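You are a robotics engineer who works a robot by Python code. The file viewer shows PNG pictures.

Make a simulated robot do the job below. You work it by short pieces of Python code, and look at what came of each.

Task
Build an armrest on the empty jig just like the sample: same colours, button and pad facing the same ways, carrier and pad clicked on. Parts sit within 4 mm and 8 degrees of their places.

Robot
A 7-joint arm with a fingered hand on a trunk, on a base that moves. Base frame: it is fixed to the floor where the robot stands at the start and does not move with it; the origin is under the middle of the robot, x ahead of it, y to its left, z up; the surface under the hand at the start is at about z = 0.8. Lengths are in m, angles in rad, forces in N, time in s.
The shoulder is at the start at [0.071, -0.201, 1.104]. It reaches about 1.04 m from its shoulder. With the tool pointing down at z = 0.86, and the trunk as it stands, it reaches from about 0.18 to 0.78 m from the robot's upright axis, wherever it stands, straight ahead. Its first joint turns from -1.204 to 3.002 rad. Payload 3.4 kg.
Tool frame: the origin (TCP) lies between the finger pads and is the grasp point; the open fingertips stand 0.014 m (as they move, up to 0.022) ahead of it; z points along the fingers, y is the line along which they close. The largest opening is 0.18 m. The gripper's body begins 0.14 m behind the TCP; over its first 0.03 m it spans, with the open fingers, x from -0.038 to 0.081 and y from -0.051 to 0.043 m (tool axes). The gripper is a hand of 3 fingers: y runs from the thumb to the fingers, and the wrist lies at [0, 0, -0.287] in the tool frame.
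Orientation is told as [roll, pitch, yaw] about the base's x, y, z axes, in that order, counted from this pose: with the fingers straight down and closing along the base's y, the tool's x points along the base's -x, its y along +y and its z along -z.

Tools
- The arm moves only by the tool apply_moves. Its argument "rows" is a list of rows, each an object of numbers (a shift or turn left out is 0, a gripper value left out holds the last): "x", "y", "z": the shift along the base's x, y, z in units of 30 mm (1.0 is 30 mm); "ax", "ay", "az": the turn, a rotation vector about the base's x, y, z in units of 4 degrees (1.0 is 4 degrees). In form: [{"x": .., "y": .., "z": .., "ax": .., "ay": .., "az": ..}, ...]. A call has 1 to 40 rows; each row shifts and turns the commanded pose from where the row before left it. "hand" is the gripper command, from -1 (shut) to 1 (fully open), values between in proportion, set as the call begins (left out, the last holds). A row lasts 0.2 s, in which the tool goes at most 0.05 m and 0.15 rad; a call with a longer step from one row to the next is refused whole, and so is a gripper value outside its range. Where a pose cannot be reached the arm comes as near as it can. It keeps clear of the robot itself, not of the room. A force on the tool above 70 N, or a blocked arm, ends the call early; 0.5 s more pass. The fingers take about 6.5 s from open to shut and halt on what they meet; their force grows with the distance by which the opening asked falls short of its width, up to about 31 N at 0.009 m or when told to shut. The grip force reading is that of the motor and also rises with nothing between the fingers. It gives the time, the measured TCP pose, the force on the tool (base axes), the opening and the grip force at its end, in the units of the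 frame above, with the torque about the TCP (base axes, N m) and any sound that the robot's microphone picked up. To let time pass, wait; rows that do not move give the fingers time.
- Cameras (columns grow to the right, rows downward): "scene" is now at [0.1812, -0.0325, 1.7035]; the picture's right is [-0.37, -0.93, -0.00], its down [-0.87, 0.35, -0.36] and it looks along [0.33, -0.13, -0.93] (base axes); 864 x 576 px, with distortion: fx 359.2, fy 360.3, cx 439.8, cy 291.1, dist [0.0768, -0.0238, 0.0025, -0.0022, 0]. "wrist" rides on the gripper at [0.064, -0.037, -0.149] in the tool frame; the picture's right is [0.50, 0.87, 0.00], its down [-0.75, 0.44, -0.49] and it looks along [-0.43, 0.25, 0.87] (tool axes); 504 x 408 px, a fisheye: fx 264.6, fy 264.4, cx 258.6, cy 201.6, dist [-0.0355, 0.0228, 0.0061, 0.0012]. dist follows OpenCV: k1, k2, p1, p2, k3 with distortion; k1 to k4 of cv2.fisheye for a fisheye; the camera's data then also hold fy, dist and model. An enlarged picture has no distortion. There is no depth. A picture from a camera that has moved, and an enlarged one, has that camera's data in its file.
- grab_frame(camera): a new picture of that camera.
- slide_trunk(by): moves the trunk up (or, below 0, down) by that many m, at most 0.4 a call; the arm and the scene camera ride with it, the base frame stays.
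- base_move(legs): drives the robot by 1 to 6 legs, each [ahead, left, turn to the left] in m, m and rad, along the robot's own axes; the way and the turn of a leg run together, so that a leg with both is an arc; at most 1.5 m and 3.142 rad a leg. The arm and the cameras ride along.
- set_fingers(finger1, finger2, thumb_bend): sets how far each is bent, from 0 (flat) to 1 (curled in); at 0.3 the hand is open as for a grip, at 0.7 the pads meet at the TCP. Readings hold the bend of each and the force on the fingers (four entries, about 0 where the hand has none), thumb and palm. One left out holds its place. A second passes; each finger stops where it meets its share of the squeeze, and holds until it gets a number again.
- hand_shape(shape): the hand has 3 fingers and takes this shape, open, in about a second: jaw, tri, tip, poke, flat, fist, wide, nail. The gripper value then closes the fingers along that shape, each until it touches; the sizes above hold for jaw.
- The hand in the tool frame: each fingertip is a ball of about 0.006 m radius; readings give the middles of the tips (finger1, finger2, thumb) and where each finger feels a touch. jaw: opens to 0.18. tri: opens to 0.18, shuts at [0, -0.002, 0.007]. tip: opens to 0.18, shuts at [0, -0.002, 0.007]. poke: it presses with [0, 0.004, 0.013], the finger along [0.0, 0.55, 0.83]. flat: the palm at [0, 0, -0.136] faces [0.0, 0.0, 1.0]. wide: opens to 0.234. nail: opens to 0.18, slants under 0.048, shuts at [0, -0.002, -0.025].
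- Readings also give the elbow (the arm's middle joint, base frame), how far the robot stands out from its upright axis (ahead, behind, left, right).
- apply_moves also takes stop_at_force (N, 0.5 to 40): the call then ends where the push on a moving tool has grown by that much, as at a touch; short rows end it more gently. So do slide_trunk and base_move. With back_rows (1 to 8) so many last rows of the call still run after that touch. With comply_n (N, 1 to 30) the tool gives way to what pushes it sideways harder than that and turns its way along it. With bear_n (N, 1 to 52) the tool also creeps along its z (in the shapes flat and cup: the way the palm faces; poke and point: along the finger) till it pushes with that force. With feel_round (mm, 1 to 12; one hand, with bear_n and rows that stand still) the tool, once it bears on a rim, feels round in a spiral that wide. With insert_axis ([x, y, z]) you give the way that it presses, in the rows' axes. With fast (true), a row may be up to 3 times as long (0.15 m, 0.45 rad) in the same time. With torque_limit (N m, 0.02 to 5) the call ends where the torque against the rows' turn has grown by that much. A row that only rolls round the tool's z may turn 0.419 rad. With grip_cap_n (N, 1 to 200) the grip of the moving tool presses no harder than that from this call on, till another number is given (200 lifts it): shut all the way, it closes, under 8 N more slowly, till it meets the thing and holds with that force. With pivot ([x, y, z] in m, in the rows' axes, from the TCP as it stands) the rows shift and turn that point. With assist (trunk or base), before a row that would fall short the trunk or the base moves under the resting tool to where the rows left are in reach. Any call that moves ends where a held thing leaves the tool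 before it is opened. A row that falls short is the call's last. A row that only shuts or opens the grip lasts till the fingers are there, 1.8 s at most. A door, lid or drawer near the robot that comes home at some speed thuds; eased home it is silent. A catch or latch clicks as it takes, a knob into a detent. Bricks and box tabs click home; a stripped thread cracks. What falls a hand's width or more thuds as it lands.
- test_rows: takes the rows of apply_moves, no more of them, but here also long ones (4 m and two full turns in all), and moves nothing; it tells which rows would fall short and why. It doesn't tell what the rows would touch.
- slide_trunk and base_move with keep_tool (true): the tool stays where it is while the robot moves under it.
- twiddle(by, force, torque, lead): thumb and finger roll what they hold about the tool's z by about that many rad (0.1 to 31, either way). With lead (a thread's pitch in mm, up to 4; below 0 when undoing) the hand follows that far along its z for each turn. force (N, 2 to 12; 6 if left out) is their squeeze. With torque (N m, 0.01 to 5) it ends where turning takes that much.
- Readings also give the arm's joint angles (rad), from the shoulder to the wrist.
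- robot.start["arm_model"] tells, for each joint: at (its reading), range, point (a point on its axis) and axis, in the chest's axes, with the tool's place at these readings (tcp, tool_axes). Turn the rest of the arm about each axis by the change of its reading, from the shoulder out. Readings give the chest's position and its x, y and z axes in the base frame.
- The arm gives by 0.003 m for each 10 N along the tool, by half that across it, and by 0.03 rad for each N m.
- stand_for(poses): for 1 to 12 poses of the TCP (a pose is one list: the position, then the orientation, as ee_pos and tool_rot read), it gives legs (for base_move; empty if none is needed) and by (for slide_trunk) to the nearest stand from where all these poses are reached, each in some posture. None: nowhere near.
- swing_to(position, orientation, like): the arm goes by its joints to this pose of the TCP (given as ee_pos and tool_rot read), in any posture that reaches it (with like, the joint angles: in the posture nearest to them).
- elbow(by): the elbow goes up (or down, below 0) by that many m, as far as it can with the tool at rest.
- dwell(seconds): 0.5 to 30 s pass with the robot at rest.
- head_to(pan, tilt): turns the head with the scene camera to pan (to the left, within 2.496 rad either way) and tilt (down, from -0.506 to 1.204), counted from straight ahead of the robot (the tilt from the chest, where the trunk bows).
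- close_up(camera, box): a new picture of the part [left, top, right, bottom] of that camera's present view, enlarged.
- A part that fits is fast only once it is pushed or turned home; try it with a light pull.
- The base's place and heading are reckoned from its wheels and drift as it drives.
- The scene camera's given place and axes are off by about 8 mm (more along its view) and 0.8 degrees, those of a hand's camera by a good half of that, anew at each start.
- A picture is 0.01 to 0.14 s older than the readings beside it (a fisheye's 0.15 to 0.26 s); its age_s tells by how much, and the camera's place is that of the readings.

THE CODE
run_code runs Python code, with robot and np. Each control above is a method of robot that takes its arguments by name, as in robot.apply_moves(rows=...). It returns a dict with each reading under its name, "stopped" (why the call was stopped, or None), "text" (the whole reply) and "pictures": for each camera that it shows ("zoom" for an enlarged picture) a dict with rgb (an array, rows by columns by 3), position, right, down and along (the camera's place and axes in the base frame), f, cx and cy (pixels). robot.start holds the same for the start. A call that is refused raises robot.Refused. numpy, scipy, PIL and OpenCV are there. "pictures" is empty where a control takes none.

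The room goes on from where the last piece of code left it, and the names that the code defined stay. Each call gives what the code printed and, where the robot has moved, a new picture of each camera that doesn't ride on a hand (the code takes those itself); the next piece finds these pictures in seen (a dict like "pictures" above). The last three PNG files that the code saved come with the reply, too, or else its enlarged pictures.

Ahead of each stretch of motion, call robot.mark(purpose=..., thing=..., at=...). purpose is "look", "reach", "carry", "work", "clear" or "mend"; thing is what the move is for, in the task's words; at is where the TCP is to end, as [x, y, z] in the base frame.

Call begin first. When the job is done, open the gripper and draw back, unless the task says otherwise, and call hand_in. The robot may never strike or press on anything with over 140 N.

Request:
begin()

```text
The code runs in /workdir/runs/start0.
time: 0.0
ee_pos: [0.333, -0.4418, 1.0721]
tool_rot: [0.001, 0.0, 0.0]
wrist_force: [-0.1, 0.8, 0.4]
torque: [0.02, 0.03, 0.02]
gripper_width: 0.1799
gripper_force: 0.0
shape: jaw
bend: [0.3, 0.3, 0.3]
finger forces: [0.0, 0.0, 0.0, 0.0, 0.1, 0.0]
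fingertips: [[0.0834, 0.0486, 0.007], [-0.0831, 0.0476, 0.0065], [0.0008, -0.0955, 0.0069]]
joint angles: [0.777, 1.894, -0.108, 1.904, -1.127, 1.95, 1.871]
elbow: [0.0296, -0.566, 1.2222]
trunk travel left (down, up): [-0.213, 0.329]
robot x, y, heading: [0.0029, 0.0012, -0.001]
stands out: [0.424, 0.256, 0.237, 0.65]
chest position: [0.054, -0.0067, 1.1067]
chest axes: [[0.9848, 0.001, -0.1736], [0.0, 1.0, 0.006], [0.1736, -0.0059, 0.9848]]
head pan, tilt: [-0.382, 1.201]
at 0 s; pictures: scene
```

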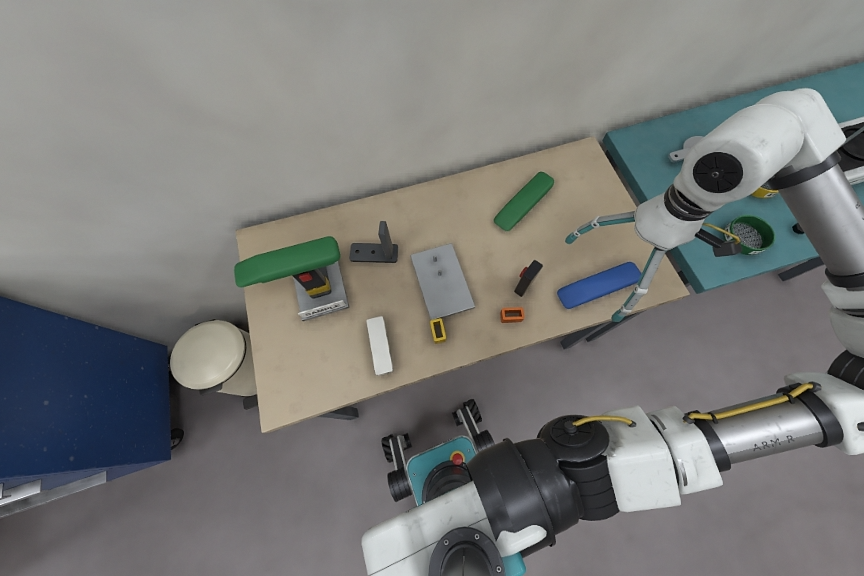

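```python
print(robot.start.keys())
print(robot.start['arm_model'])
from PIL import Image
def save(p,name): Image.fromarray(p['rgb']).save(name)
r=robot.close_up(camera='scene',box=[225,210,369,330]); print(r['text']); z1=r['pictures']['zoom']; save(z1,'z1.png')
print({k:v for k,v in z1.items() if k!='rgb'}, z1['rgb'].shape)
r=robot.close_up(camera='scene',box=[340,205,490,330]); z2=r['pictures']['zoom']; save(z2,'z2.png')
r=robot.close_up(camera='scene',box=[410,240,560,360]); z3=r['pictures']['zoom']; save(z3,'z3.png')
```

```text
dict_keys(['stopped', 'text', 'time', 'ee_pos', 'tool_rot', 'wrist_force', 'torque', 'gripper_width', 'gripper_force', 'shape', 'bend', 'finger forces', 'fingertips', 'joint angles', 'elbow', 'trunk travel left (down, up)', 'robot x, y, heading', 'stands out', 'chest position', 'chest axes', 'head pan, tilt', 'pictures', 'arm_model'])
{'at': [0.77632, 1.89333, -0.10804, 1.90398, -1.12731, 1.94918, 1.87169], 'range': [[-1.15192, 2.96706], [-0.40143, 2.56563], [-2.56563, 2.56563], [0.03491, 2.51327], [-2.86234, 2.86234], [-2.00713, 2.00713], [-3.00197, 3.00197]], 'point': [[0.0175, -0.1194, 0.001], [0.0174, -0.1943, 0.0015], [-0.0084, -0.3036, 0.0282], [-0.0436, -0.5597, 0.1105], [0.0499, -0.5569, 0.1827], [0.2262, -0.4259, 0.3031], [0.2358, -0.4265, 0.2489]], 'axis': [[-0.001, -1.0, 0.0059], [-0.712, -0.0034, -0.7022], [-0.2235, -0.9469, 0.2313], [-0.585, 0.3201, 0.7452], [0.8098, 0.2802, 0.5154], [-0.2906, 0.9548, -0.0625], [0.1744, -0.0113, -0.9846]], 'slides': [False, False, False, False, False, False, False], 'tcp': [0.2763, -0.4291, 0.0203], 'tool_axes': [[-0.9847, -0.0008, -0.1744], [0.0012, 0.9999, -0.0113], [0.1744, -0.0113, -0.9846]]}
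4.84 times; it has an f, cx and cy of its own
{'position': array([ 0.1812, -0.0325,  1.7035]), 'right': array([-0.3728, -0.9279, -0.0048]), 'down': array([-0.8656,  0.3496, -0.3585]), 'along': array([ 0.3343, -0.1295, -0.9335]), 'f': 1738.6, 'cx': 1108.3, 'cy': 389.3, 'age_s': 0.041} (576, 864, 3)
at 0 s; pictures: z1.png, z2.png, z3.png
```

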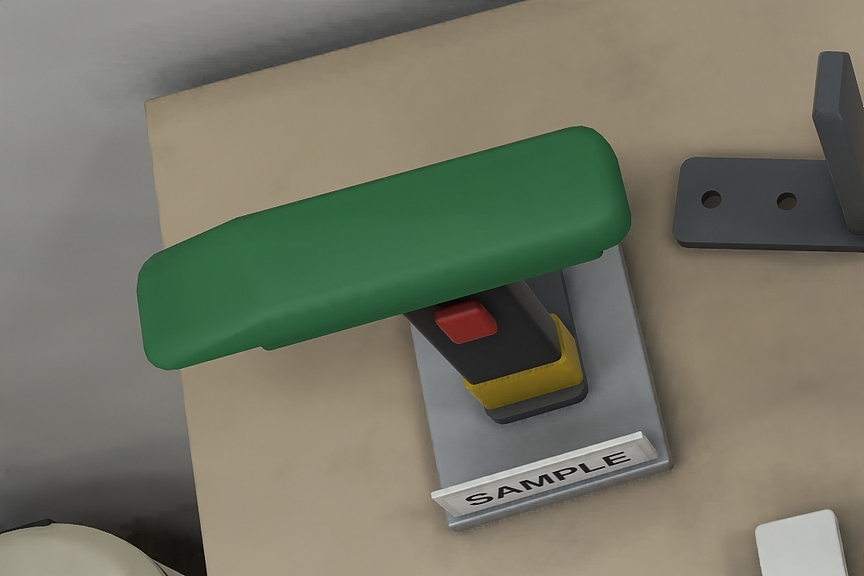

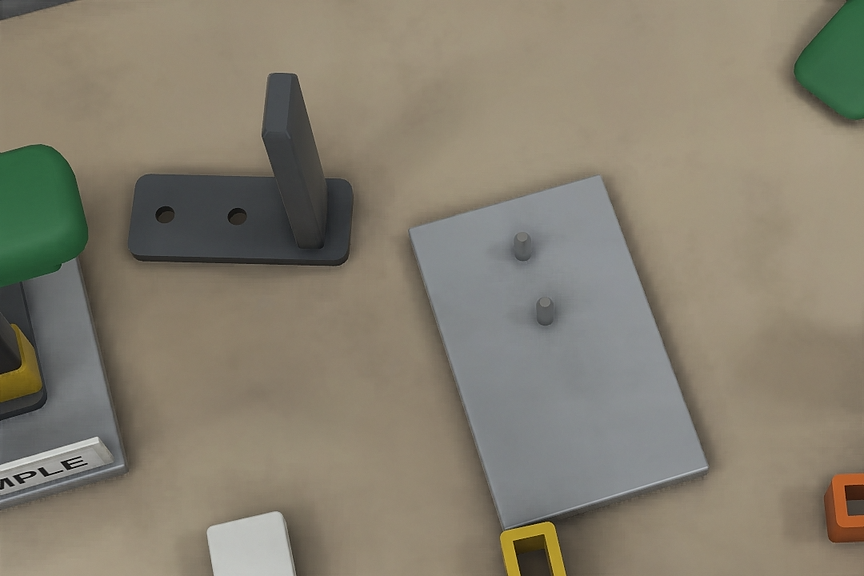

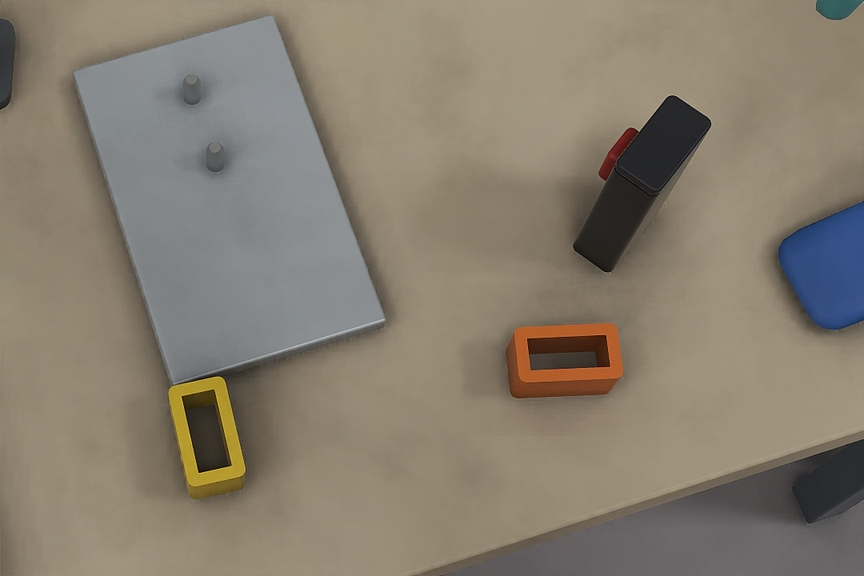

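```python
r=robot.close_up(camera='scene',box=[310,295,454,391]); z4=r['pictures']['zoom']; save(z4,'z1.png')
r=robot.close_up(camera='scene',box=[455,150,599,246]); z5=r['pictures']['zoom']; save(z5,'z2.png')
r=robot.close_up(camera='scene',box=[530,235,674,331]); z6=r['pictures']['zoom']; save(z6,'z3.png')
```

```text
at 0 s; pictures: z1.png, z2.png, z3.png
```

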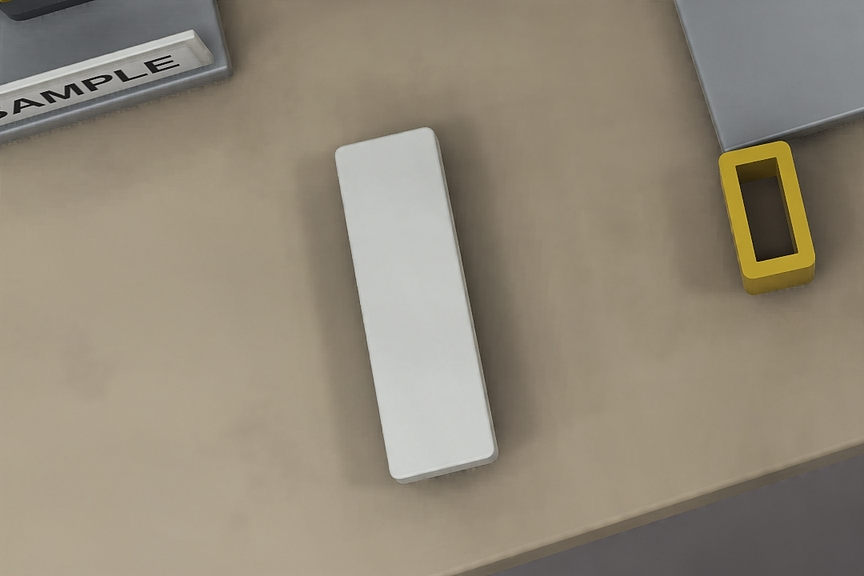

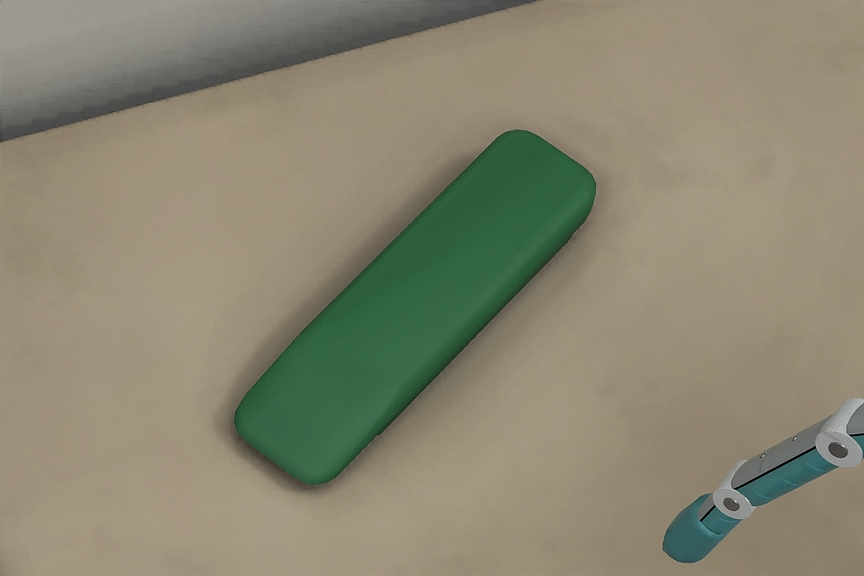

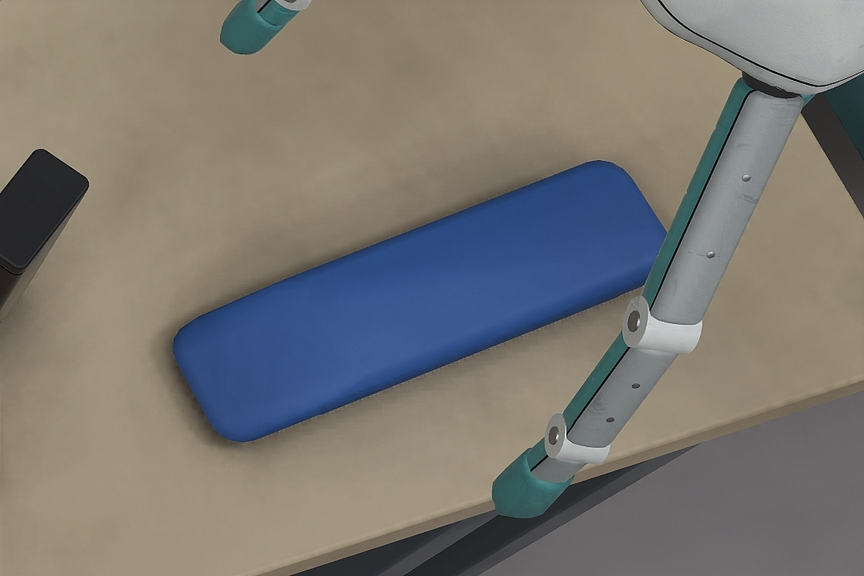

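```python
r=robot.grab_frame(camera='wrist'); w0=r['pictures']['wrist']; print(r['text']); print({k:v for k,v in w0.items() if k!='rgb'})
Image.fromarray(w0['rgb']).resize((1008,816),Image.LANCZOS).save('w.png')
r=robot.close_up(camera='scene',box=[275,255,371,325]); z7=r['pictures']['zoom']; save(z7,'z2.png'); print(r['text'])
r=robot.close_up(camera='scene',box=[225,225,350,300]); z8=r['pictures']['zoom']; save(z8,'z3.png')
s0=robot.start['pictures']['scene']; print({k:v for k,v in s0.items() if k!='rgb'})
```

```text
taken
{'position': array([ 0.2671, -0.4801,  1.2213]), 'right': array([-5.010e-01,  8.654e-01,  5.000e-04]), 'down': array([0.7533, 0.4359, 0.4924]), 'along': array([ 0.4259,  0.247 , -0.8704]), 'f': 264.6, 'cx': 258.6, 'cy': 201.6, 'fy': 264.4, 'dist': array([-0.0355,  0.0228,  0.0061,  0.0012]), 'model': 'fisheye', 'age_s': 0.2}
8.29 times; it has an f, cx and cy of its own
{'position': array([ 0.1812, -0.0325,  1.7035]), 'right': array([-0.3728, -0.9279, -0.0048]), 'down': array([-0.8656,  0.3496, -0.3585]), 'along': array([ 0.3343, -0.1295, -0.9335]), 'f': 359.2, 'cx': 439.8, 'cy': 291.1, 'fy': 360.3, 'dist': array([ 0.0768, -0.0238,  0.0025, -0.0022,  0.    ]), 'model': 'radial', 'age_s': 0.041}
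at 0 s; pictures: w.png, z2.png, z3.png
```

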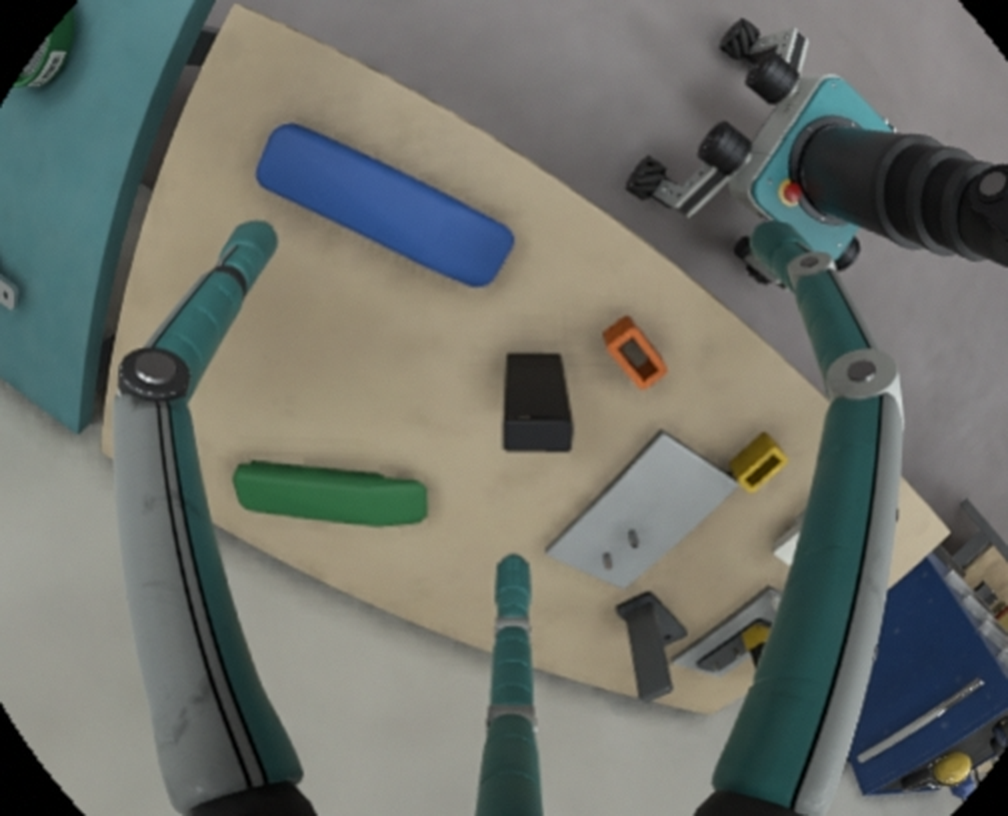

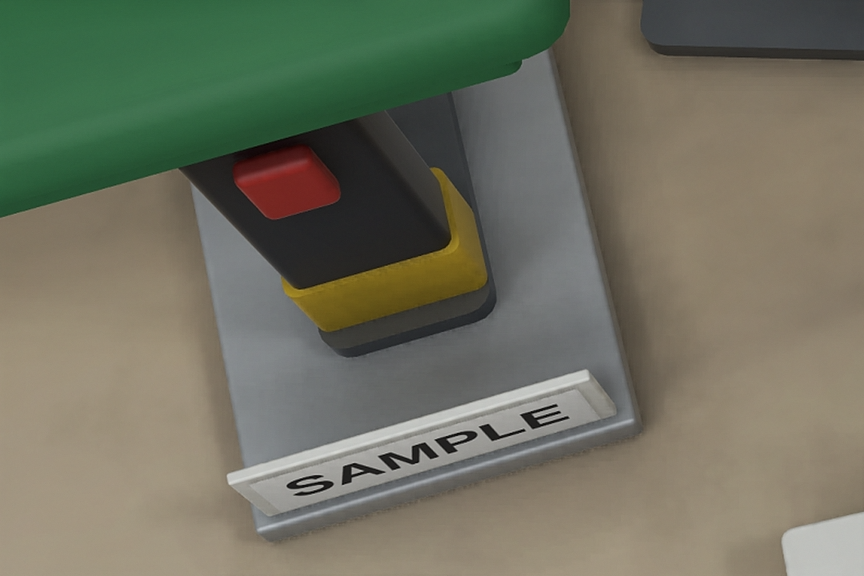

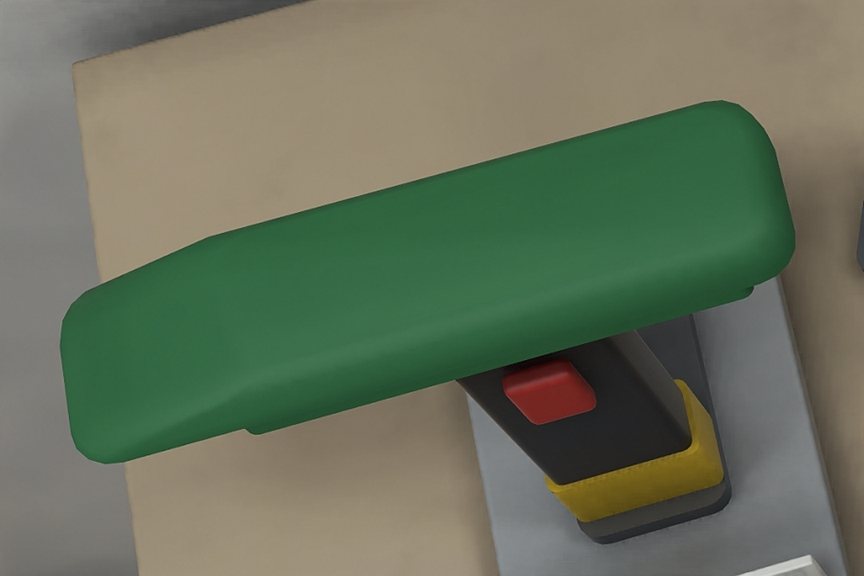

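```python
r=robot.close_up(camera='wrist',box=[265,200,405,360]); wz1=r['pictures']['zoom']; save(wz1,'z1.png'); print(r['text'], {k:v for k,v in wz1.items() if k!='rgb'}, wz1['rgb'].shape)
r=robot.close_up(camera='wrist',box=[235,145,345,235]); wz2=r['pictures']['zoom']; save(wz2,'z2.png')
r=robot.close_up(camera='wrist',box=[105,200,225,290]); wz3=r['pictures']['zoom']; save(wz3,'z3.png')
for n,p in [('z1.png',wz1),('z2.png',wz2),('z3.png',wz3)]:
    Image.fromarray(p['rgb']).resize((1008,816),Image.LANCZOS).save(n)
```

```text
2.38 times; it has an f, cx and cy of its own {'position': array([ 0.2671, -0.4801,  1.2213]), 'right': array([-5.010e-01,  8.654e-01,  5.000e-04]), 'down': array([0.7533, 0.4359, 0.4924]), 'along': array([ 0.4259,  0.247 , -0.8704]), 'f': 628.7, 'cx': 13.4, 'cy': 4.2, 'age_s': 0.2} (504, 504, 3)
at 0 s; pictures: z1.png, z2.png, z3.png
```

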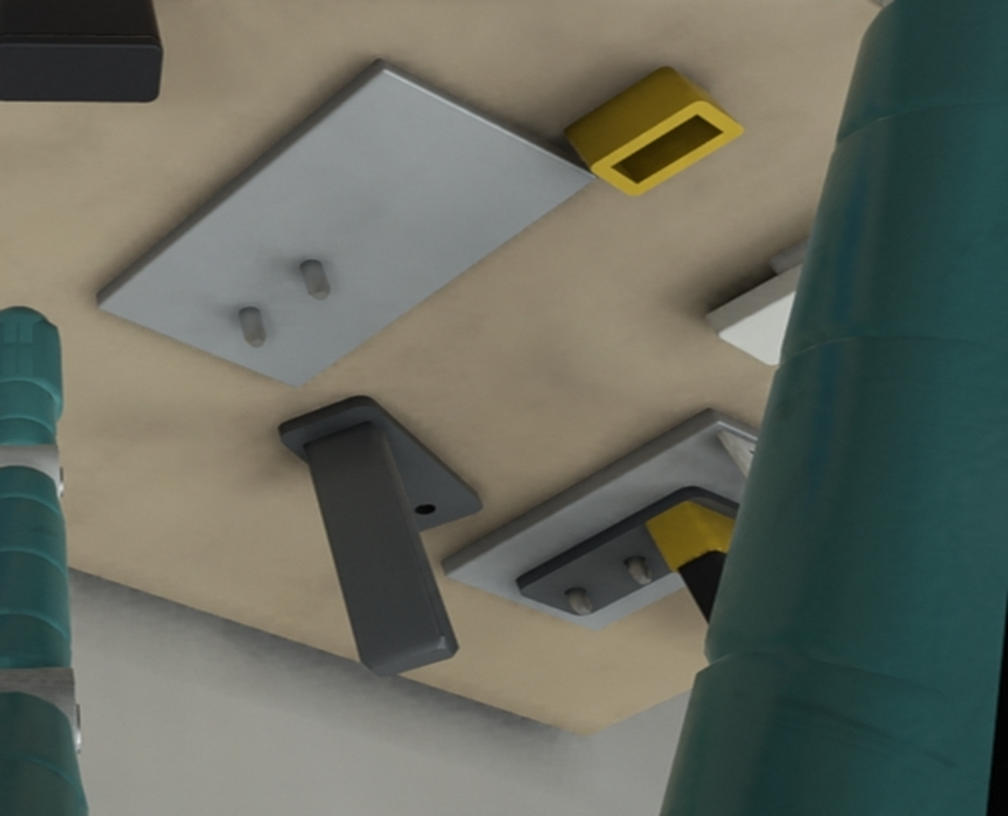

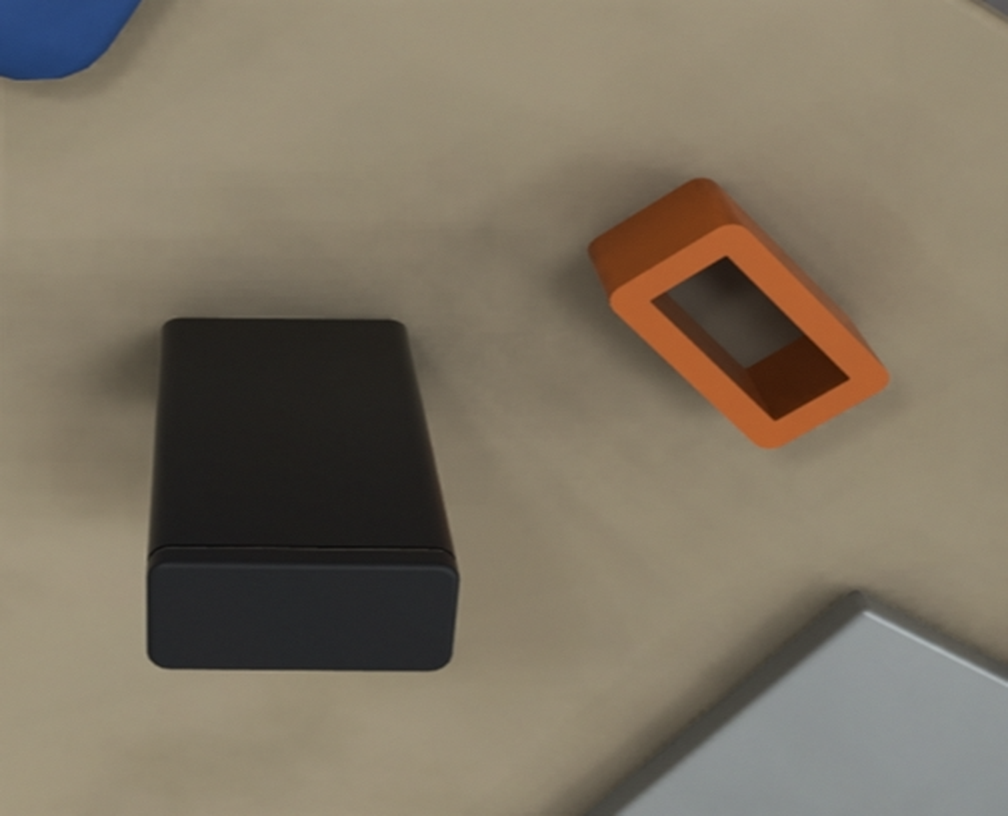

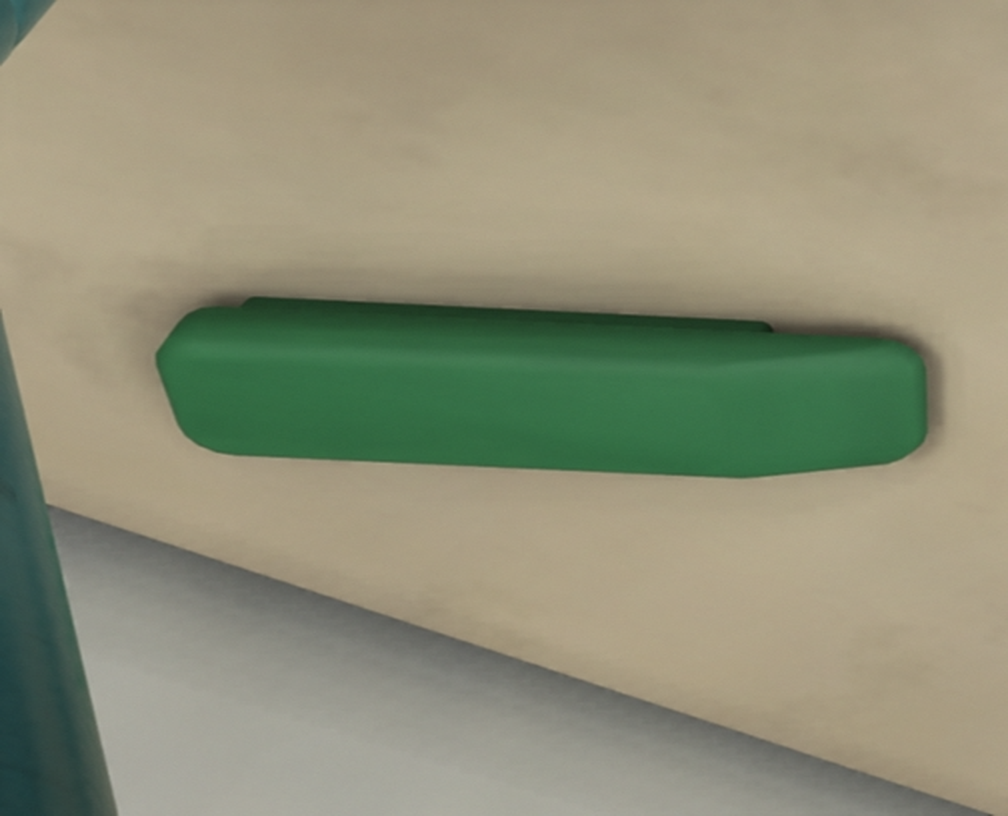

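```python
import cv2
from scipy.spatial.transform import Rotation as Rot
from scipy.optimize import least_squares
np.set_printoptions(precision=4,suppress=True,linewidth=160)
def camR(p):
    M=np.array([p['right'],p['down'],p['along']],float).T
    U,S,Vt=np.linalg.svd(M); return U@Vt
def norm_xy(p,uv):
    uv=np.array(uv,float).reshape(-1,2)
    K=np.array([[p['f'],0,p['cx']],[0,p.get('fy',p['f']),p['cy']],[0,0,1]])
    if p.get('model')=='fisheye': xy=cv2.fisheye.undistortPoints(uv.reshape(-1,1,2),K,np.array(p['dist'],float)).reshape(-1,2)
    elif p.get('model')=='radial': xy=cv2.undistortPoints(uv.reshape(-1,1,2),K,np.array(p['dist'],float)).reshape(-1,2)
    else: xy=(uv-[p['cx'],p['cy']])/p['f']
    return xy
def ray(p,uv):
    xy=norm_xy(p,uv)[0]; d=camR(p)@np.array([xy[0],xy[1],1]); return np.array(p['position'],float),d/np.linalg.norm(d)
def onz(p,uv,z):
    o,d=ray(p,uv); return o+d*(z-o[2])/d[2]
def proj(p,X):
    X=np.array(X,float).reshape(-1,3); c=(X-p['position'])@camR(p)
    K=np.array([[p['f'],0,p['cx']],[0,p.get('fy',p['f']),p['cy']],[0,0,1]])
    if p.get('model')=='fisheye':
        r=np.hypot(c[:,0],c[:,1]); th=np.arctan2(r,c[:,2]); k=p['dist']
        td=th*(1+k[0]*th**2+k[1]*th**4+k[2]*th**6+k[3]*th**8)
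        return np.stack([K[0,0]*td*c[:,0]/r+K[0,2],K[1,1]*td*c[:,1]/r+K[1,2]],1)
    if p.get('model')=='radial': return cv2.projectPoints(c,np.zeros(3),np.zeros(3),K,np.array(p['dist'],float))[0].reshape(-1,2)
    return c[:,:2]/c[:,2:]*p['f']+[p['cx'],p['cy']]
def tri(obs):
    A=np.zeros((3,3));b=np.zeros(3);R=[ray(p,uv) for p,uv in obs]
    for o,d in R:
        M=np.eye(3)-np.outer(d,d);A+=M;b+=M@o
    X=np.linalg.solve(A,b)
    return X,[round(float(np.linalg.norm(np.cross(X-o,d)))*1000,1) for o,d in R]
print(wz1['rgb'].shape,wz2['rgb'].shape,wz3['rgb'].shape)
def W(p,u,v): h,w=p['rgb'].shape[:2]; return (p,((u+.5)*w/1008-.5,(v+.5)*h/816-.5))
pts={'jFL':[(z2,(409.5,229.5)),W(wz1,299,386)],'jFR':[(z2,(600.5,176)),W(wz1,99,304)],'jNR':[(z2,(709,466)),W(wz1,383,66)],'jNL':[(z2,(504,528)),W(wz1,594,177)],
'pinF':[(z2,(522.5,238)),W(wz1,255,341)],'pinN':[(z2,(545.5,302.5)),W(wz1,320,293)],
'holeF':[(z2,(165,214)),W(wz1,425,509)],
'post':[(z2,(279,102)),W(wz1,410,657)],
'y1':[(z3,(182,396)),W(wz1,636,183)],'y2':[(z3,(215,390)),W(wz1,612,168)],'y3':[(z3,(231,466)),W(wz1,699,114)],'y4':[(z3,(198,473)),W(wz1,723,131)],
'o1':[(z3,(527,338)),W(wz2,775,420)],'o2':[(z3,(607,335)),W(wz2,651,300)],'o3':[(z3,(610,366)),W(wz2,727,256)],'o4':[(z3,(529,369)),W(wz2,850,378)],
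'slv':[(z3,(663,143)),W(wz2,303,616)]}
for k,o in pts.items(): print(k,*tri(o))
```

```text
(504, 504, 3) (504, 504, 3) (504, 504, 3)
jFL [ 0.63   -0.1206  0.8073] [2.0, 2.0]
jFR [ 0.6195 -0.2401  0.8092] [2.1, 2.1]
jNR [ 0.4276 -0.2269  0.8091] [0.0, 0.0]
jNL [ 0.4383 -0.1062  0.8062] [0.4, 0.4]
pinF [ 0.5899 -0.178   0.8297] [0.9, 0.9]
pinN [ 0.5465 -0.1751  0.8303] [0.9, 0.9]
holeF [0.6979 0.0127 0.8014] [2.5, 2.5]
post [ 0.6631 -0.0695  0.9326] [2.9, 2.9]
y1 [ 0.4244 -0.1067  0.8258] [0.6, 0.6]
y2 [ 0.4208 -0.1238  0.8281] [1.1, 1.1]
y3 [ 0.3803 -0.1163  0.8269] [1.1, 1.1]
y4 [ 0.3836 -0.0993  0.8251] [1.0, 1.0]
o1 [ 0.3851 -0.2867  0.8311] [1.3, 1.3]
o2 [ 0.3708 -0.3258  0.8334] [1.8, 1.8]
o3 [ 0.3553 -0.3199  0.8326] [2.0, 2.0]
o4 [ 0.3696 -0.2806  0.83  ] [1.4, 1.4]
slv [ 0.4307 -0.3679  0.9178] [0.6, 0.6]
at 0 s; pictures: none, as the robot has not moved
```

```python
def show(p,name,s=2):
    im=Image.fromarray(p['rgb']); im.resize((int(im.width*s),int(im.height*s)),Image.LANCZOS).save(name)
def H(p,u,v,s=2): return (p,((u+.5)/s-.5,(v+.5)/s-.5))
def zoom_at(cam,X,half,full=None):
    if full is None: full=robot.grab_frame(camera=cam)['pictures'][cam]
    u,v=proj(full,X)[0]; h,w=full['rgb'].shape[:2]
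    hx=half*(1.5 if cam=='scene' else 1)
    box=[max(0,u-hx),max(0,v-half),min(w,u+hx),min(h,v+half)]
    return robot.close_up(camera=cam,box=[int(round(b)) for b in box])['pictures']['zoom']
r=robot.close_up(camera='wrist',box=[365,240,420,295]); wz4=r['pictures']['zoom']; show(wz4,'z1.png')
z9=zoom_at('scene',[0.67,-0.04,0.85],36); show(z9,'z2.png',1.5)
z10=zoom_at('scene',[0.43,-0.365,0.86],36); show(z10,'z3.png',1.5)
print(z9['f'],z10['f'],wz4['f'])
```

```text
2891.4 2881.8 1591.3
at 0 s; pictures: z1.png, z2.png, z3.png
```

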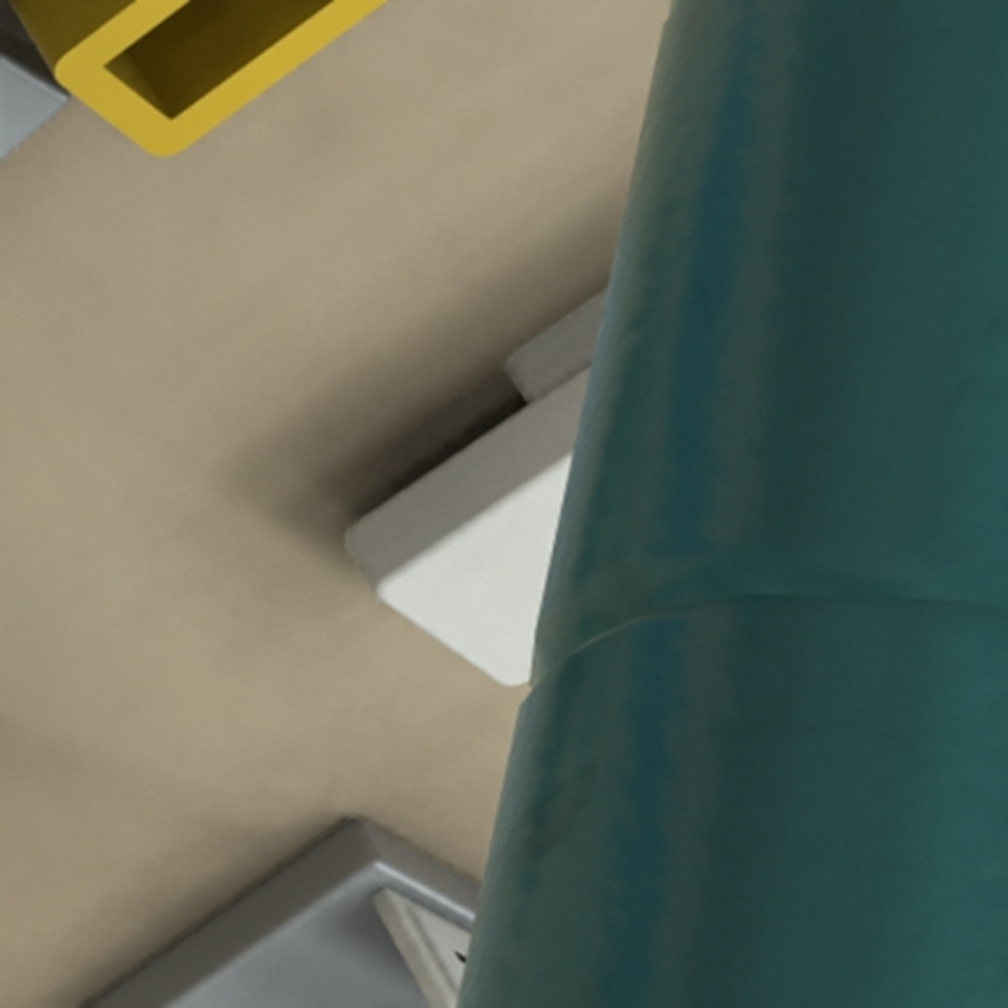

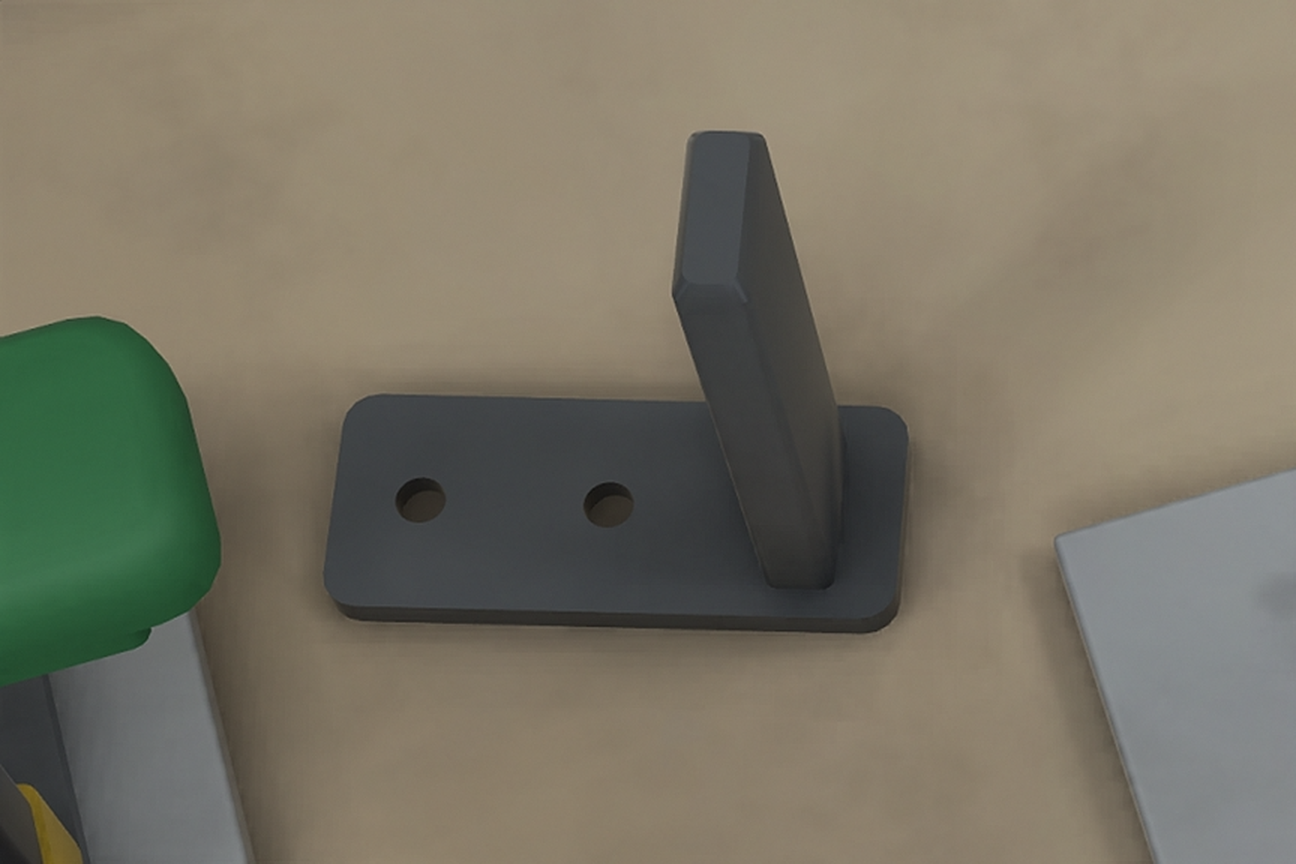

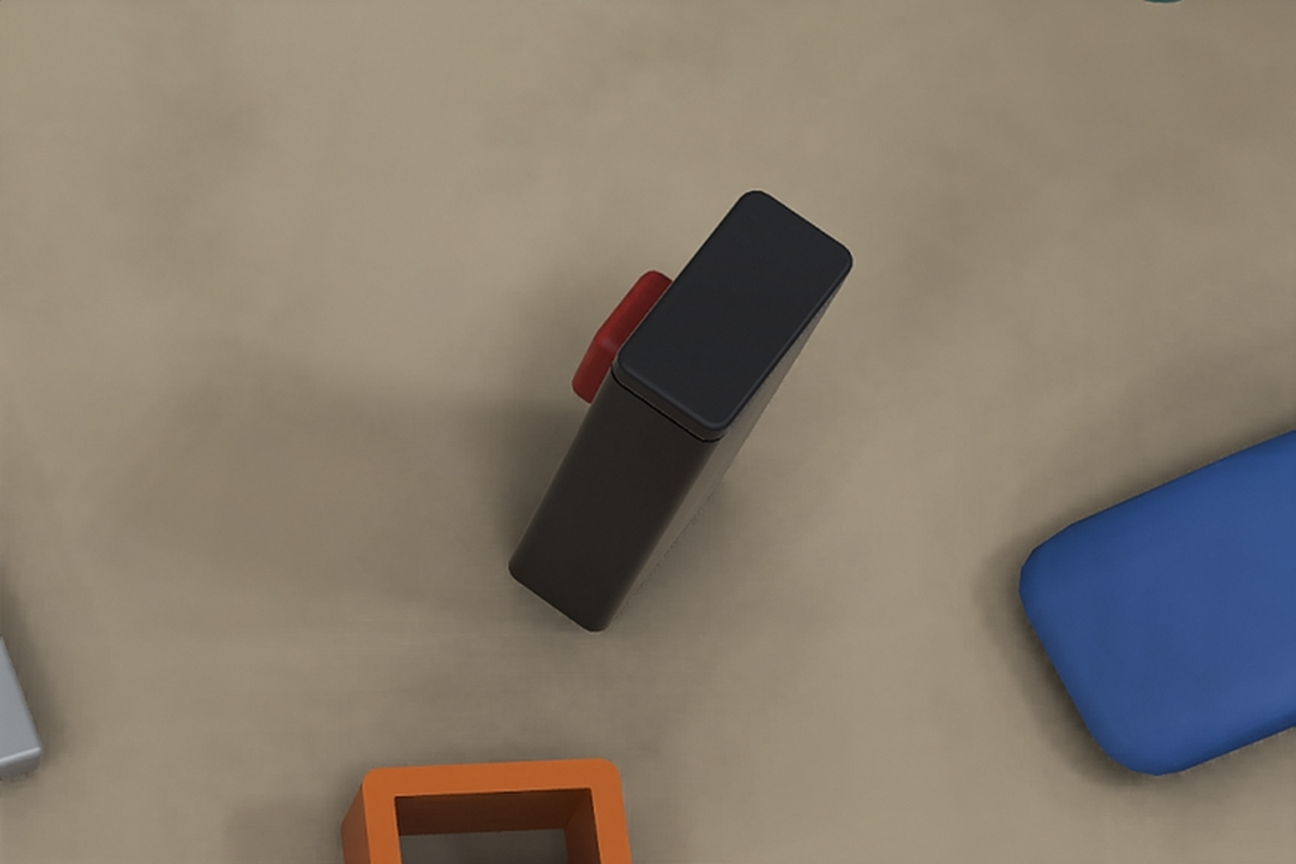

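```python
ZT=0.797
def P(o,z): return onz(o[0],o[1],z)
hF=P(H(z9,420.5,500,1.5),ZT+.008); hN=P(H(z9,608.5,504.5,1.5),ZT+.008)
print('holes',hF,hN,np.linalg.norm(hF-hN),np.degrees(np.arctan2(*(hF-hN)[1::-1])))
a=P(H(z9,385,394,1.5),ZT+.008); b=P(H(z9,880,406,1.5),ZT+.008); c=P(H(z9,600,611,1.5),ZT+.008)
ub=(a-b)/np.linalg.norm(a-b); vb=np.array([-ub[1],ub[0],0]); print('foot dir',np.degrees(np.arctan2(ub[1],ub[0])),'w',(c-a)@vb)
for nm,uv in [('end',(333,500)),('back',(904,520)),('post near L',(764,587)),('post near R',(835,588)),('hole l',(395,500)),('hole r',(446,500))]:
    X=P(H(z9,*uv,1.5),ZT+.008)-hN; print(nm,X@ub,X@vb)
for z in [.925,.93,.935,.94]:
    print(z,[np.round([(P(H(z9,*uv,1.5),z)-hN)@ub,(P(H(z9,*uv,1.5),z)-hN)@vb],4) for uv in [(716,208),(694,133),(752,133),(738,283),(680,283),(673,300),(750,303)]])
print('carrier')
print(tri([(z4,(434,126)),H(wz4,373,590)]),tri([(z4,(334,148)),H(wz4,512,691)]))
for uv in [(334,148),(434,126),(495,458),(391,480)]: print(onz(z4,uv,.822))
print('socket corner',P(H(wz4,500,361),ZT-0.003),'plate', P(H(wz4,373,590),.820),P(H(wz4,338,536),.807))
print('sleeve')
for uv in [(751,184),(857,255),(719,434),(612,362)]: print(P(H(z10,*uv,1.5),.917))
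for uv in [(504,572),(600,637)]: print(P(H(z10,*uv,1.5),ZT))
print('sample jig',[onz(z1,uv,.807) for uv in [(447,525),(671,460)]])
print('sample collar',[onz(z7,uv,.845) for uv in [(286,297),(462,250)]])
print('sample pad skirt',[onz(z8,uv,.965) for uv in [(248,437),(756,295)]])
print('green pad',[onz(z5,uv,.82) for uv in [(224,431),(322,497),(608,180),(512,116)]])
print('green skirt',[P(W(wz3,*uv),ZT) for uv in [(246,296),(772,323)]])
```

```text
holes [0.6983 0.012  0.805 ] [ 0.6808 -0.0281  0.805 ] 0.04374234421646553 66.4427375256531
foot dir 66.3997338743127 w 0.054738977313296
end 0.06405580062659573 0.0005898652712662278
back -0.06879638846829968 0.0021226844049617903
post near L -0.03782546009220702 0.02017661009558094
post near R -0.05417934707886159 0.01998135627193211
hole l 0.049661803418933226 0.00019515429419037864
hole r 0.03782323348389139 -0.0001294819718048671
0.925 [array([-0.0429, -0.008 ]), array([-0.0367, -0.0257]), array([-0.0488, -0.026 ]), array([-0.0489,  0.0096]), array([-0.037 ,  0.0099]), array([-0.036 ,  0.0139]), array([-0.0518,  0.0141])]
0.93 [array([-0.0439, -0.005 ]), array([-0.0378, -0.0226]), array([-0.0498, -0.0229]), array([-0.0499,  0.0124]), array([-0.0381,  0.0127]), array([-0.037 ,  0.0167]), array([-0.0528,  0.017 ])]
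0.935 [array([-0.0449, -0.002 ]), array([-0.0389, -0.0195]), array([-0.0508, -0.0198]), array([-0.0509,  0.0153]), array([-0.0392,  0.0156]), array([-0.0381,  0.0196]), array([-0.0537,  0.0198])]
0.94 [array([-0.046,  0.001]), array([-0.04  , -0.0164]), array([-0.0518, -0.0168]), array([-0.0519,  0.0182]), array([-0.0402,  0.0185]), array([-0.0392,  0.0224]), array([-0.0547,  0.0227])]
carrier
(array([0.4888, 0.0052, 0.8206]), [0.3, 0.3]) (array([0.4958, 0.0476, 0.8193]), [0.4, 0.4])
[0.4953 0.0473 0.822 ]
[0.4887 0.0051 0.822 ]
[0.3479 0.0269 0.822 ]
[0.3552 0.0682 0.822 ]
socket corner [0.4496 0.0147 0.794 ] plate [0.4889 0.0059 0.82  ] [0.4892 0.0061 0.807 ]
sleeve
[ 0.4537 -0.384   0.917 ]
[ 0.4317 -0.3964  0.917 ]
[ 0.4074 -0.353   0.917 ]
[ 0.4291 -0.3405  0.917 ]
[ 0.4299 -0.342   0.797 ]
[ 0.408 -0.355  0.797]
sample jig [array([0.5629, 0.2017, 0.807 ]), array([0.5532, 0.0793, 0.807 ])]
sample collar [array([0.6163, 0.1643, 0.845 ]), array([0.6111, 0.1094, 0.845 ])]
sample pad skirt [array([0.6082, 0.2187, 0.965 ]), array([0.5961, 0.0595, 0.965 ])]
green pad [array([ 0.6357, -0.3698,  0.82  ]), array([ 0.5866, -0.3969,  0.82  ]), array([ 0.6944, -0.6045,  0.82  ]), array([ 0.7466, -0.5788,  0.82  ])]
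green skirt [array([ 0.6825, -0.5761,  0.797 ]), array([ 0.6162, -0.4371,  0.797 ])]
at 0 s; pictures: none, as the robot has not moved
```

```python
print('table far edge',onz(z1,(146,101),ZT),onz(z5,(0,142),ZT),onz(z5,(540,1),ZT))
R0=np.diag([-1.,1,-1])
def toolR(rpy): return Rot.from_euler('xyz',rpy).as_matrix()@R0
last=robot.start
def row(dp=(0,0,0),rv=(0,0,0)):
    return dict(x=float(dp[0]/.03),y=float(dp[1]/.03),z=float(dp[2]/.03),ax=float(rv[0]/4),ay=float(rv[1]/4),az=float(rv[2]/4))
def test(wps,p0=None,y0=None):
    p=np.array(last['ee_pos']) if p0 is None else p0; y=np.degrees(last['tool_rot'][2]) if y0 is None else y0; rows=[]
    for w in wps:
        rows.append(row(np.array(w[:3])-p,(0,0,w[3]-y))); p=np.array(w[:3]); y=w[3]
    r=robot.test_rows(rows=rows); print(r['text']); return r
r=test([(0.55,-0.2,1.04,90),(0.662,-0.07,1.0,156),(0.662,-0.07,0.91,156),(0.662,-0.07,0.97,156),(0.5,-0.172,0.97,86),(0.5,-0.172,0.92,86)]); print(r.keys())
test([(0.662,-0.07,1.0,-23),(0.662,-0.07,0.91,-23),(0.662,-0.07,0.97,-23),(0.5,-0.172,0.97,-94),(0.5,-0.172,0.92,-94)])
test([(0.5,-0.172,1.0,86),(0.4,-0.11,0.95,170),(0.4,-0.11,0.82,170),(0.4,-0.11,0.98,170),(0.5,-0.172,0.98,86),(0.5,-0.172,0.84,86)])
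test([(0.5,-0.172,1.0,86),(0.4,-0.11,0.95,-10),(0.4,-0.11,0.82,-10),(0.4,-0.11,0.98,-10),(0.5,-0.172,0.98,86),(0.5,-0.172,0.84,86)])
test([(0.43,-0.368,1.0,-60),(0.43,-0.368,0.9,-60),(0.43,-0.368,1.06,-60),(0.5,-0.172,1.06,86),(0.5,-0.172,0.95,86)])
test([(0.43,-0.368,1.0,120),(0.43,-0.368,0.9,120),(0.43,-0.368,1.06,120),(0.5,-0.172,1.06,266),(0.5,-0.172,0.95,266)])
test([(0.5,-0.172,1.05,86),(0.42,0.037,1.0,171),(0.42,0.037,0.82,171),(0.5,-0.172,1.05,86)])
test([(0.5,-0.172,1.05,86),(0.42,0.037,1.0,-9),(0.42,0.037,0.82,-9),(0.5,-0.172,1.05,86)])
test([(0.5,-0.172,1.05,86),(0.675,-0.51,1.0,118),(0.675,-0.51,0.82,118),(0.5,-0.172,1.05,86)])
```

```text
table far edge [0.8929 0.3067 0.797 ] [ 0.8447 -0.3446  0.797 ] [ 0.8216 -0.641   0.797 ]
would fall short: row 2, 3, 4, 5 (row 2: joint 2 at its end (1 is at the shoulder); short by 0.071 m and 0.471 rad; another posture of the arm reaches the last pose; with assist the robot looks for a place from which the rows are in reach)
fingertips at the last pose, as now bent (base frame): [[0.444, -0.25, 0.915], [0.456, -0.085, 0.915], [0.594, -0.177, 0.915]]
dict_keys(['stopped', 'text', 'would fall short', 'fingertips at the last pose, as now bent (base frame)', 'pictures'])
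would fall short: row 1, 2, 3, 4, 5 (row 1: joint 2 at its end (1 is at the shoulder); short by 0.069 m and 0.052 rad; another posture of the arm reaches the last pose; with assist the robot looks for a place from which the rows are in reach)
fingertips at the last pose, as now bent (base frame): [[0.552, -0.091, 0.915], [0.54, -0.257, 0.915], [0.402, -0.164, 0.915]]
every row is in reach
fingertips at the last pose, as now bent (base frame): [[0.444, -0.25, 0.835], [0.456, -0.085, 0.835], [0.594, -0.177, 0.835]]
every row is in reach
fingertips at the last pose, as now bent (base frame): [[0.444, -0.25, 0.835], [0.456, -0.085, 0.835], [0.594, -0.177, 0.835]]
every row is in reach
fingertips at the last pose, as now bent (base frame): [[0.444, -0.25, 0.945], [0.456, -0.085, 0.945], [0.594, -0.177, 0.945]]
every row is in reach
fingertips at the last pose, as now bent (base frame): [[0.552, -0.091, 0.945], [0.54, -0.257, 0.945], [0.402, -0.164, 0.945]]
would fall short: row 2, 3, 4 (row 2: joint 2 at its end (1 is at the shoulder); short by 0.084 m and 0.559 rad; another posture of the arm reaches the last pose; with assist the robot looks for a place from which the rows are in reach)
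fingertips at the last pose, as now bent (base frame): [[0.444, -0.25, 1.045], [0.456, -0.085, 1.045], [0.594, -0.177, 1.045]]
would fall short: row 2, 3, 4 (row 2: joint 2 at its end (1 is at the shoulder); short by 0.085 m and 0.611 rad; another posture of the arm reaches the last pose; with assist the robot looks for a place from which the rows are in reach)
fingertips at the last pose, as now bent (base frame): [[0.444, -0.25, 1.045], [0.456, -0.085, 1.045], [0.594, -0.177, 1.045]]
every row is in reach
fingertips at the last pose, as now bent (base frame): [[0.444, -0.25, 1.045], [0.456, -0.085, 1.045], [0.594, -0.177, 1.045]]
at 0 s; pictures: scene
```

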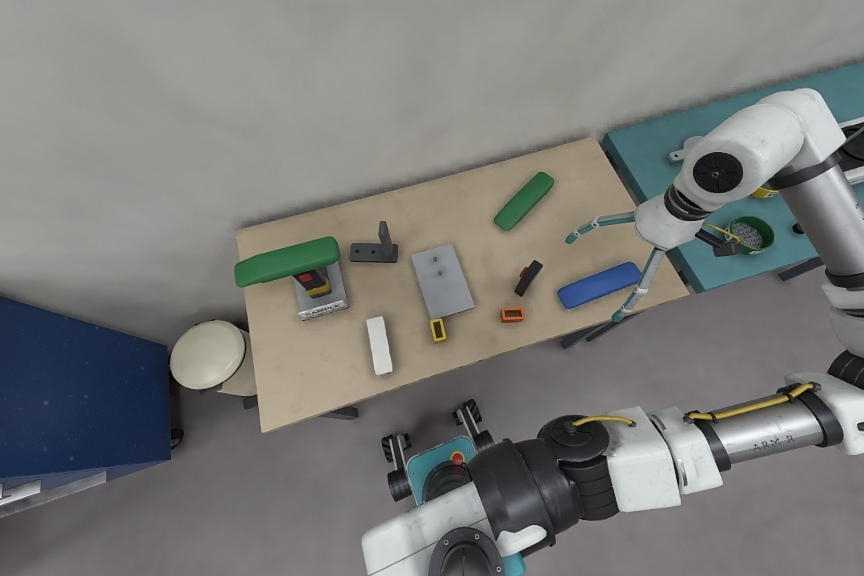

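```python
AM=robot.start['arm_model']; q_at=np.array(AM['at']); rng=np.array(AM['range']); PT=np.array(AM['point']); AX=np.array(AM['axis']); AX/=np.linalg.norm(AX,axis=1)[:,None]
def rodr(a,t):
    K=np.array([[0,-a[2],a[1]],[a[2],0,-a[0]],[-a[1],a[0],0]]); return np.eye(3)+np.sin(t)*K+(1-np.cos(t))*K@K
def fk(q,st=None,dz=0):
    st=st or last
    Rc=np.array(st['chest axes']).T; pc=np.array(st['chest position'])+[0,0,dz]
    R=np.eye(3); t=np.zeros(3); ps=[]
    for i in range(7):
        ps.append(Rc@(R@PT[i]+t)+pc)
        Ri=rodr(AX[i],q[i]-q_at[i]); t=t+R@(PT[i]-Ri@PT[i]); R=R@Ri
    return Rc@(R@AM['tcp']+t)+pc, Rc@R@np.array(AM['tool_axes']).T, np.array(ps)
print(fk(last['joint angles']))
def ik(p,yaw,q0,dz=0,w=0.002):
    Rt=toolR([0,0,np.radians(yaw)])
    def res(q):
        a,b,_=fk(q,dz=dz); return np.r_[a-p,0.3*Rot.from_matrix(b@Rt.T).as_rotvec(),w*(q-q0)]
    s=least_squares(res,np.clip(q0,rng[:,0]+.02,rng[:,1]-.02),bounds=(rng[:,0],rng[:,1])); return s.x,np.linalg.norm(s.fun[:6])
rs=np.random.RandomState(0)
for p,y in [((0.662,-0.07,0.98),156),((0.5,-0.172,1.06),86),((0.42,0.037,0.82),171)]:
    print(p,y); out=[]
    for k in range(25):
        q,e=ik(np.array(p),y,rs.uniform(rng[:,0],rng[:,1]))
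        if e<1e-3: out.append(np.r_[q,fk(q)[2][3]])
    out=np.array(out); print(np.round(out[np.argsort(out[:,-1])],2))
```

```text
(array([ 0.3293, -0.4357,  1.0765]), array([[-1.    , -0.0012,  0.0007],
       [-0.0012,  1.    , -0.0059],
       [-0.0006, -0.0059, -1.    ]]), array([[ 0.0714, -0.1261,  1.1039],
       [ 0.0714, -0.201 ,  1.104 ],
       [ 0.0506, -0.3105,  1.1342],
       [ 0.03  , -0.567 ,  1.2199],
       [ 0.1346, -0.5646,  1.2749],
       [ 0.3291, -0.4341,  1.3637],
       [ 0.3291, -0.4344,  1.3087]]))
(0.662, -0.07, 0.98) 156
[[ 1.75  0.36 -1.09  1.13 -1.78  2.01 -0.43  0.44 -0.31  1.12]
 [ 2.14  0.4  -1.84  1.14 -1.2   1.63 -0.46  0.41 -0.32  1.24]
 [ 2.17  0.4  -1.9   1.14 -1.15  1.6  -0.47  0.41 -0.32  1.25]]
(0.5, -0.172, 1.06) 86
[[ 2.01  0.8  -1.29  1.68 -1.31  2.01  1.04  0.35 -0.45  1.19]
 [ 2.01  0.8  -1.29  1.68 -1.31  2.01  1.04  0.35 -0.45  1.19]
 [ 2.13  0.82 -1.47  1.69 -1.24  1.92  1.01  0.33 -0.46  1.22]
 [-0.35  2.43  0.99  2.02  2.32 -1.47 -2.04  0.24 -0.43  1.36]
 [-0.22  2.57  0.53  1.75 -0.7   1.36  0.63  0.23 -0.4   1.4 ]
 [-0.22  2.57  0.53  1.75 -0.7   1.36  0.63  0.22 -0.4   1.4 ]
 [-0.22  2.57  0.53  1.75 -0.7   1.35  0.63  0.22 -0.4   1.4 ]]
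(0.42, 0.037, 0.82) 171
[[ 1.33  0.31 -1.1   1.93 -1.85  2.01  0.05  0.42 -0.29  0.97]
 [ 1.33  0.31 -1.1   1.93 -1.85  2.01  0.05  0.42 -0.29  0.97]
 [ 1.78  0.39 -1.6   1.92 -1.54  1.54  0.11  0.44 -0.32  1.12]
 [ 1.97  0.37 -1.82  1.92 -1.42  1.35  0.1   0.43 -0.31  1.18]
 [ 2.77 -0.17 -2.39  2.23  2.55 -0.47  3.    0.29 -0.11  1.41]
 [ 2.77 -0.17 -2.39  2.23  2.55 -0.47  3.    0.29 -0.11  1.41]]
at 0 s; pictures: none, as the robot has not moved
```

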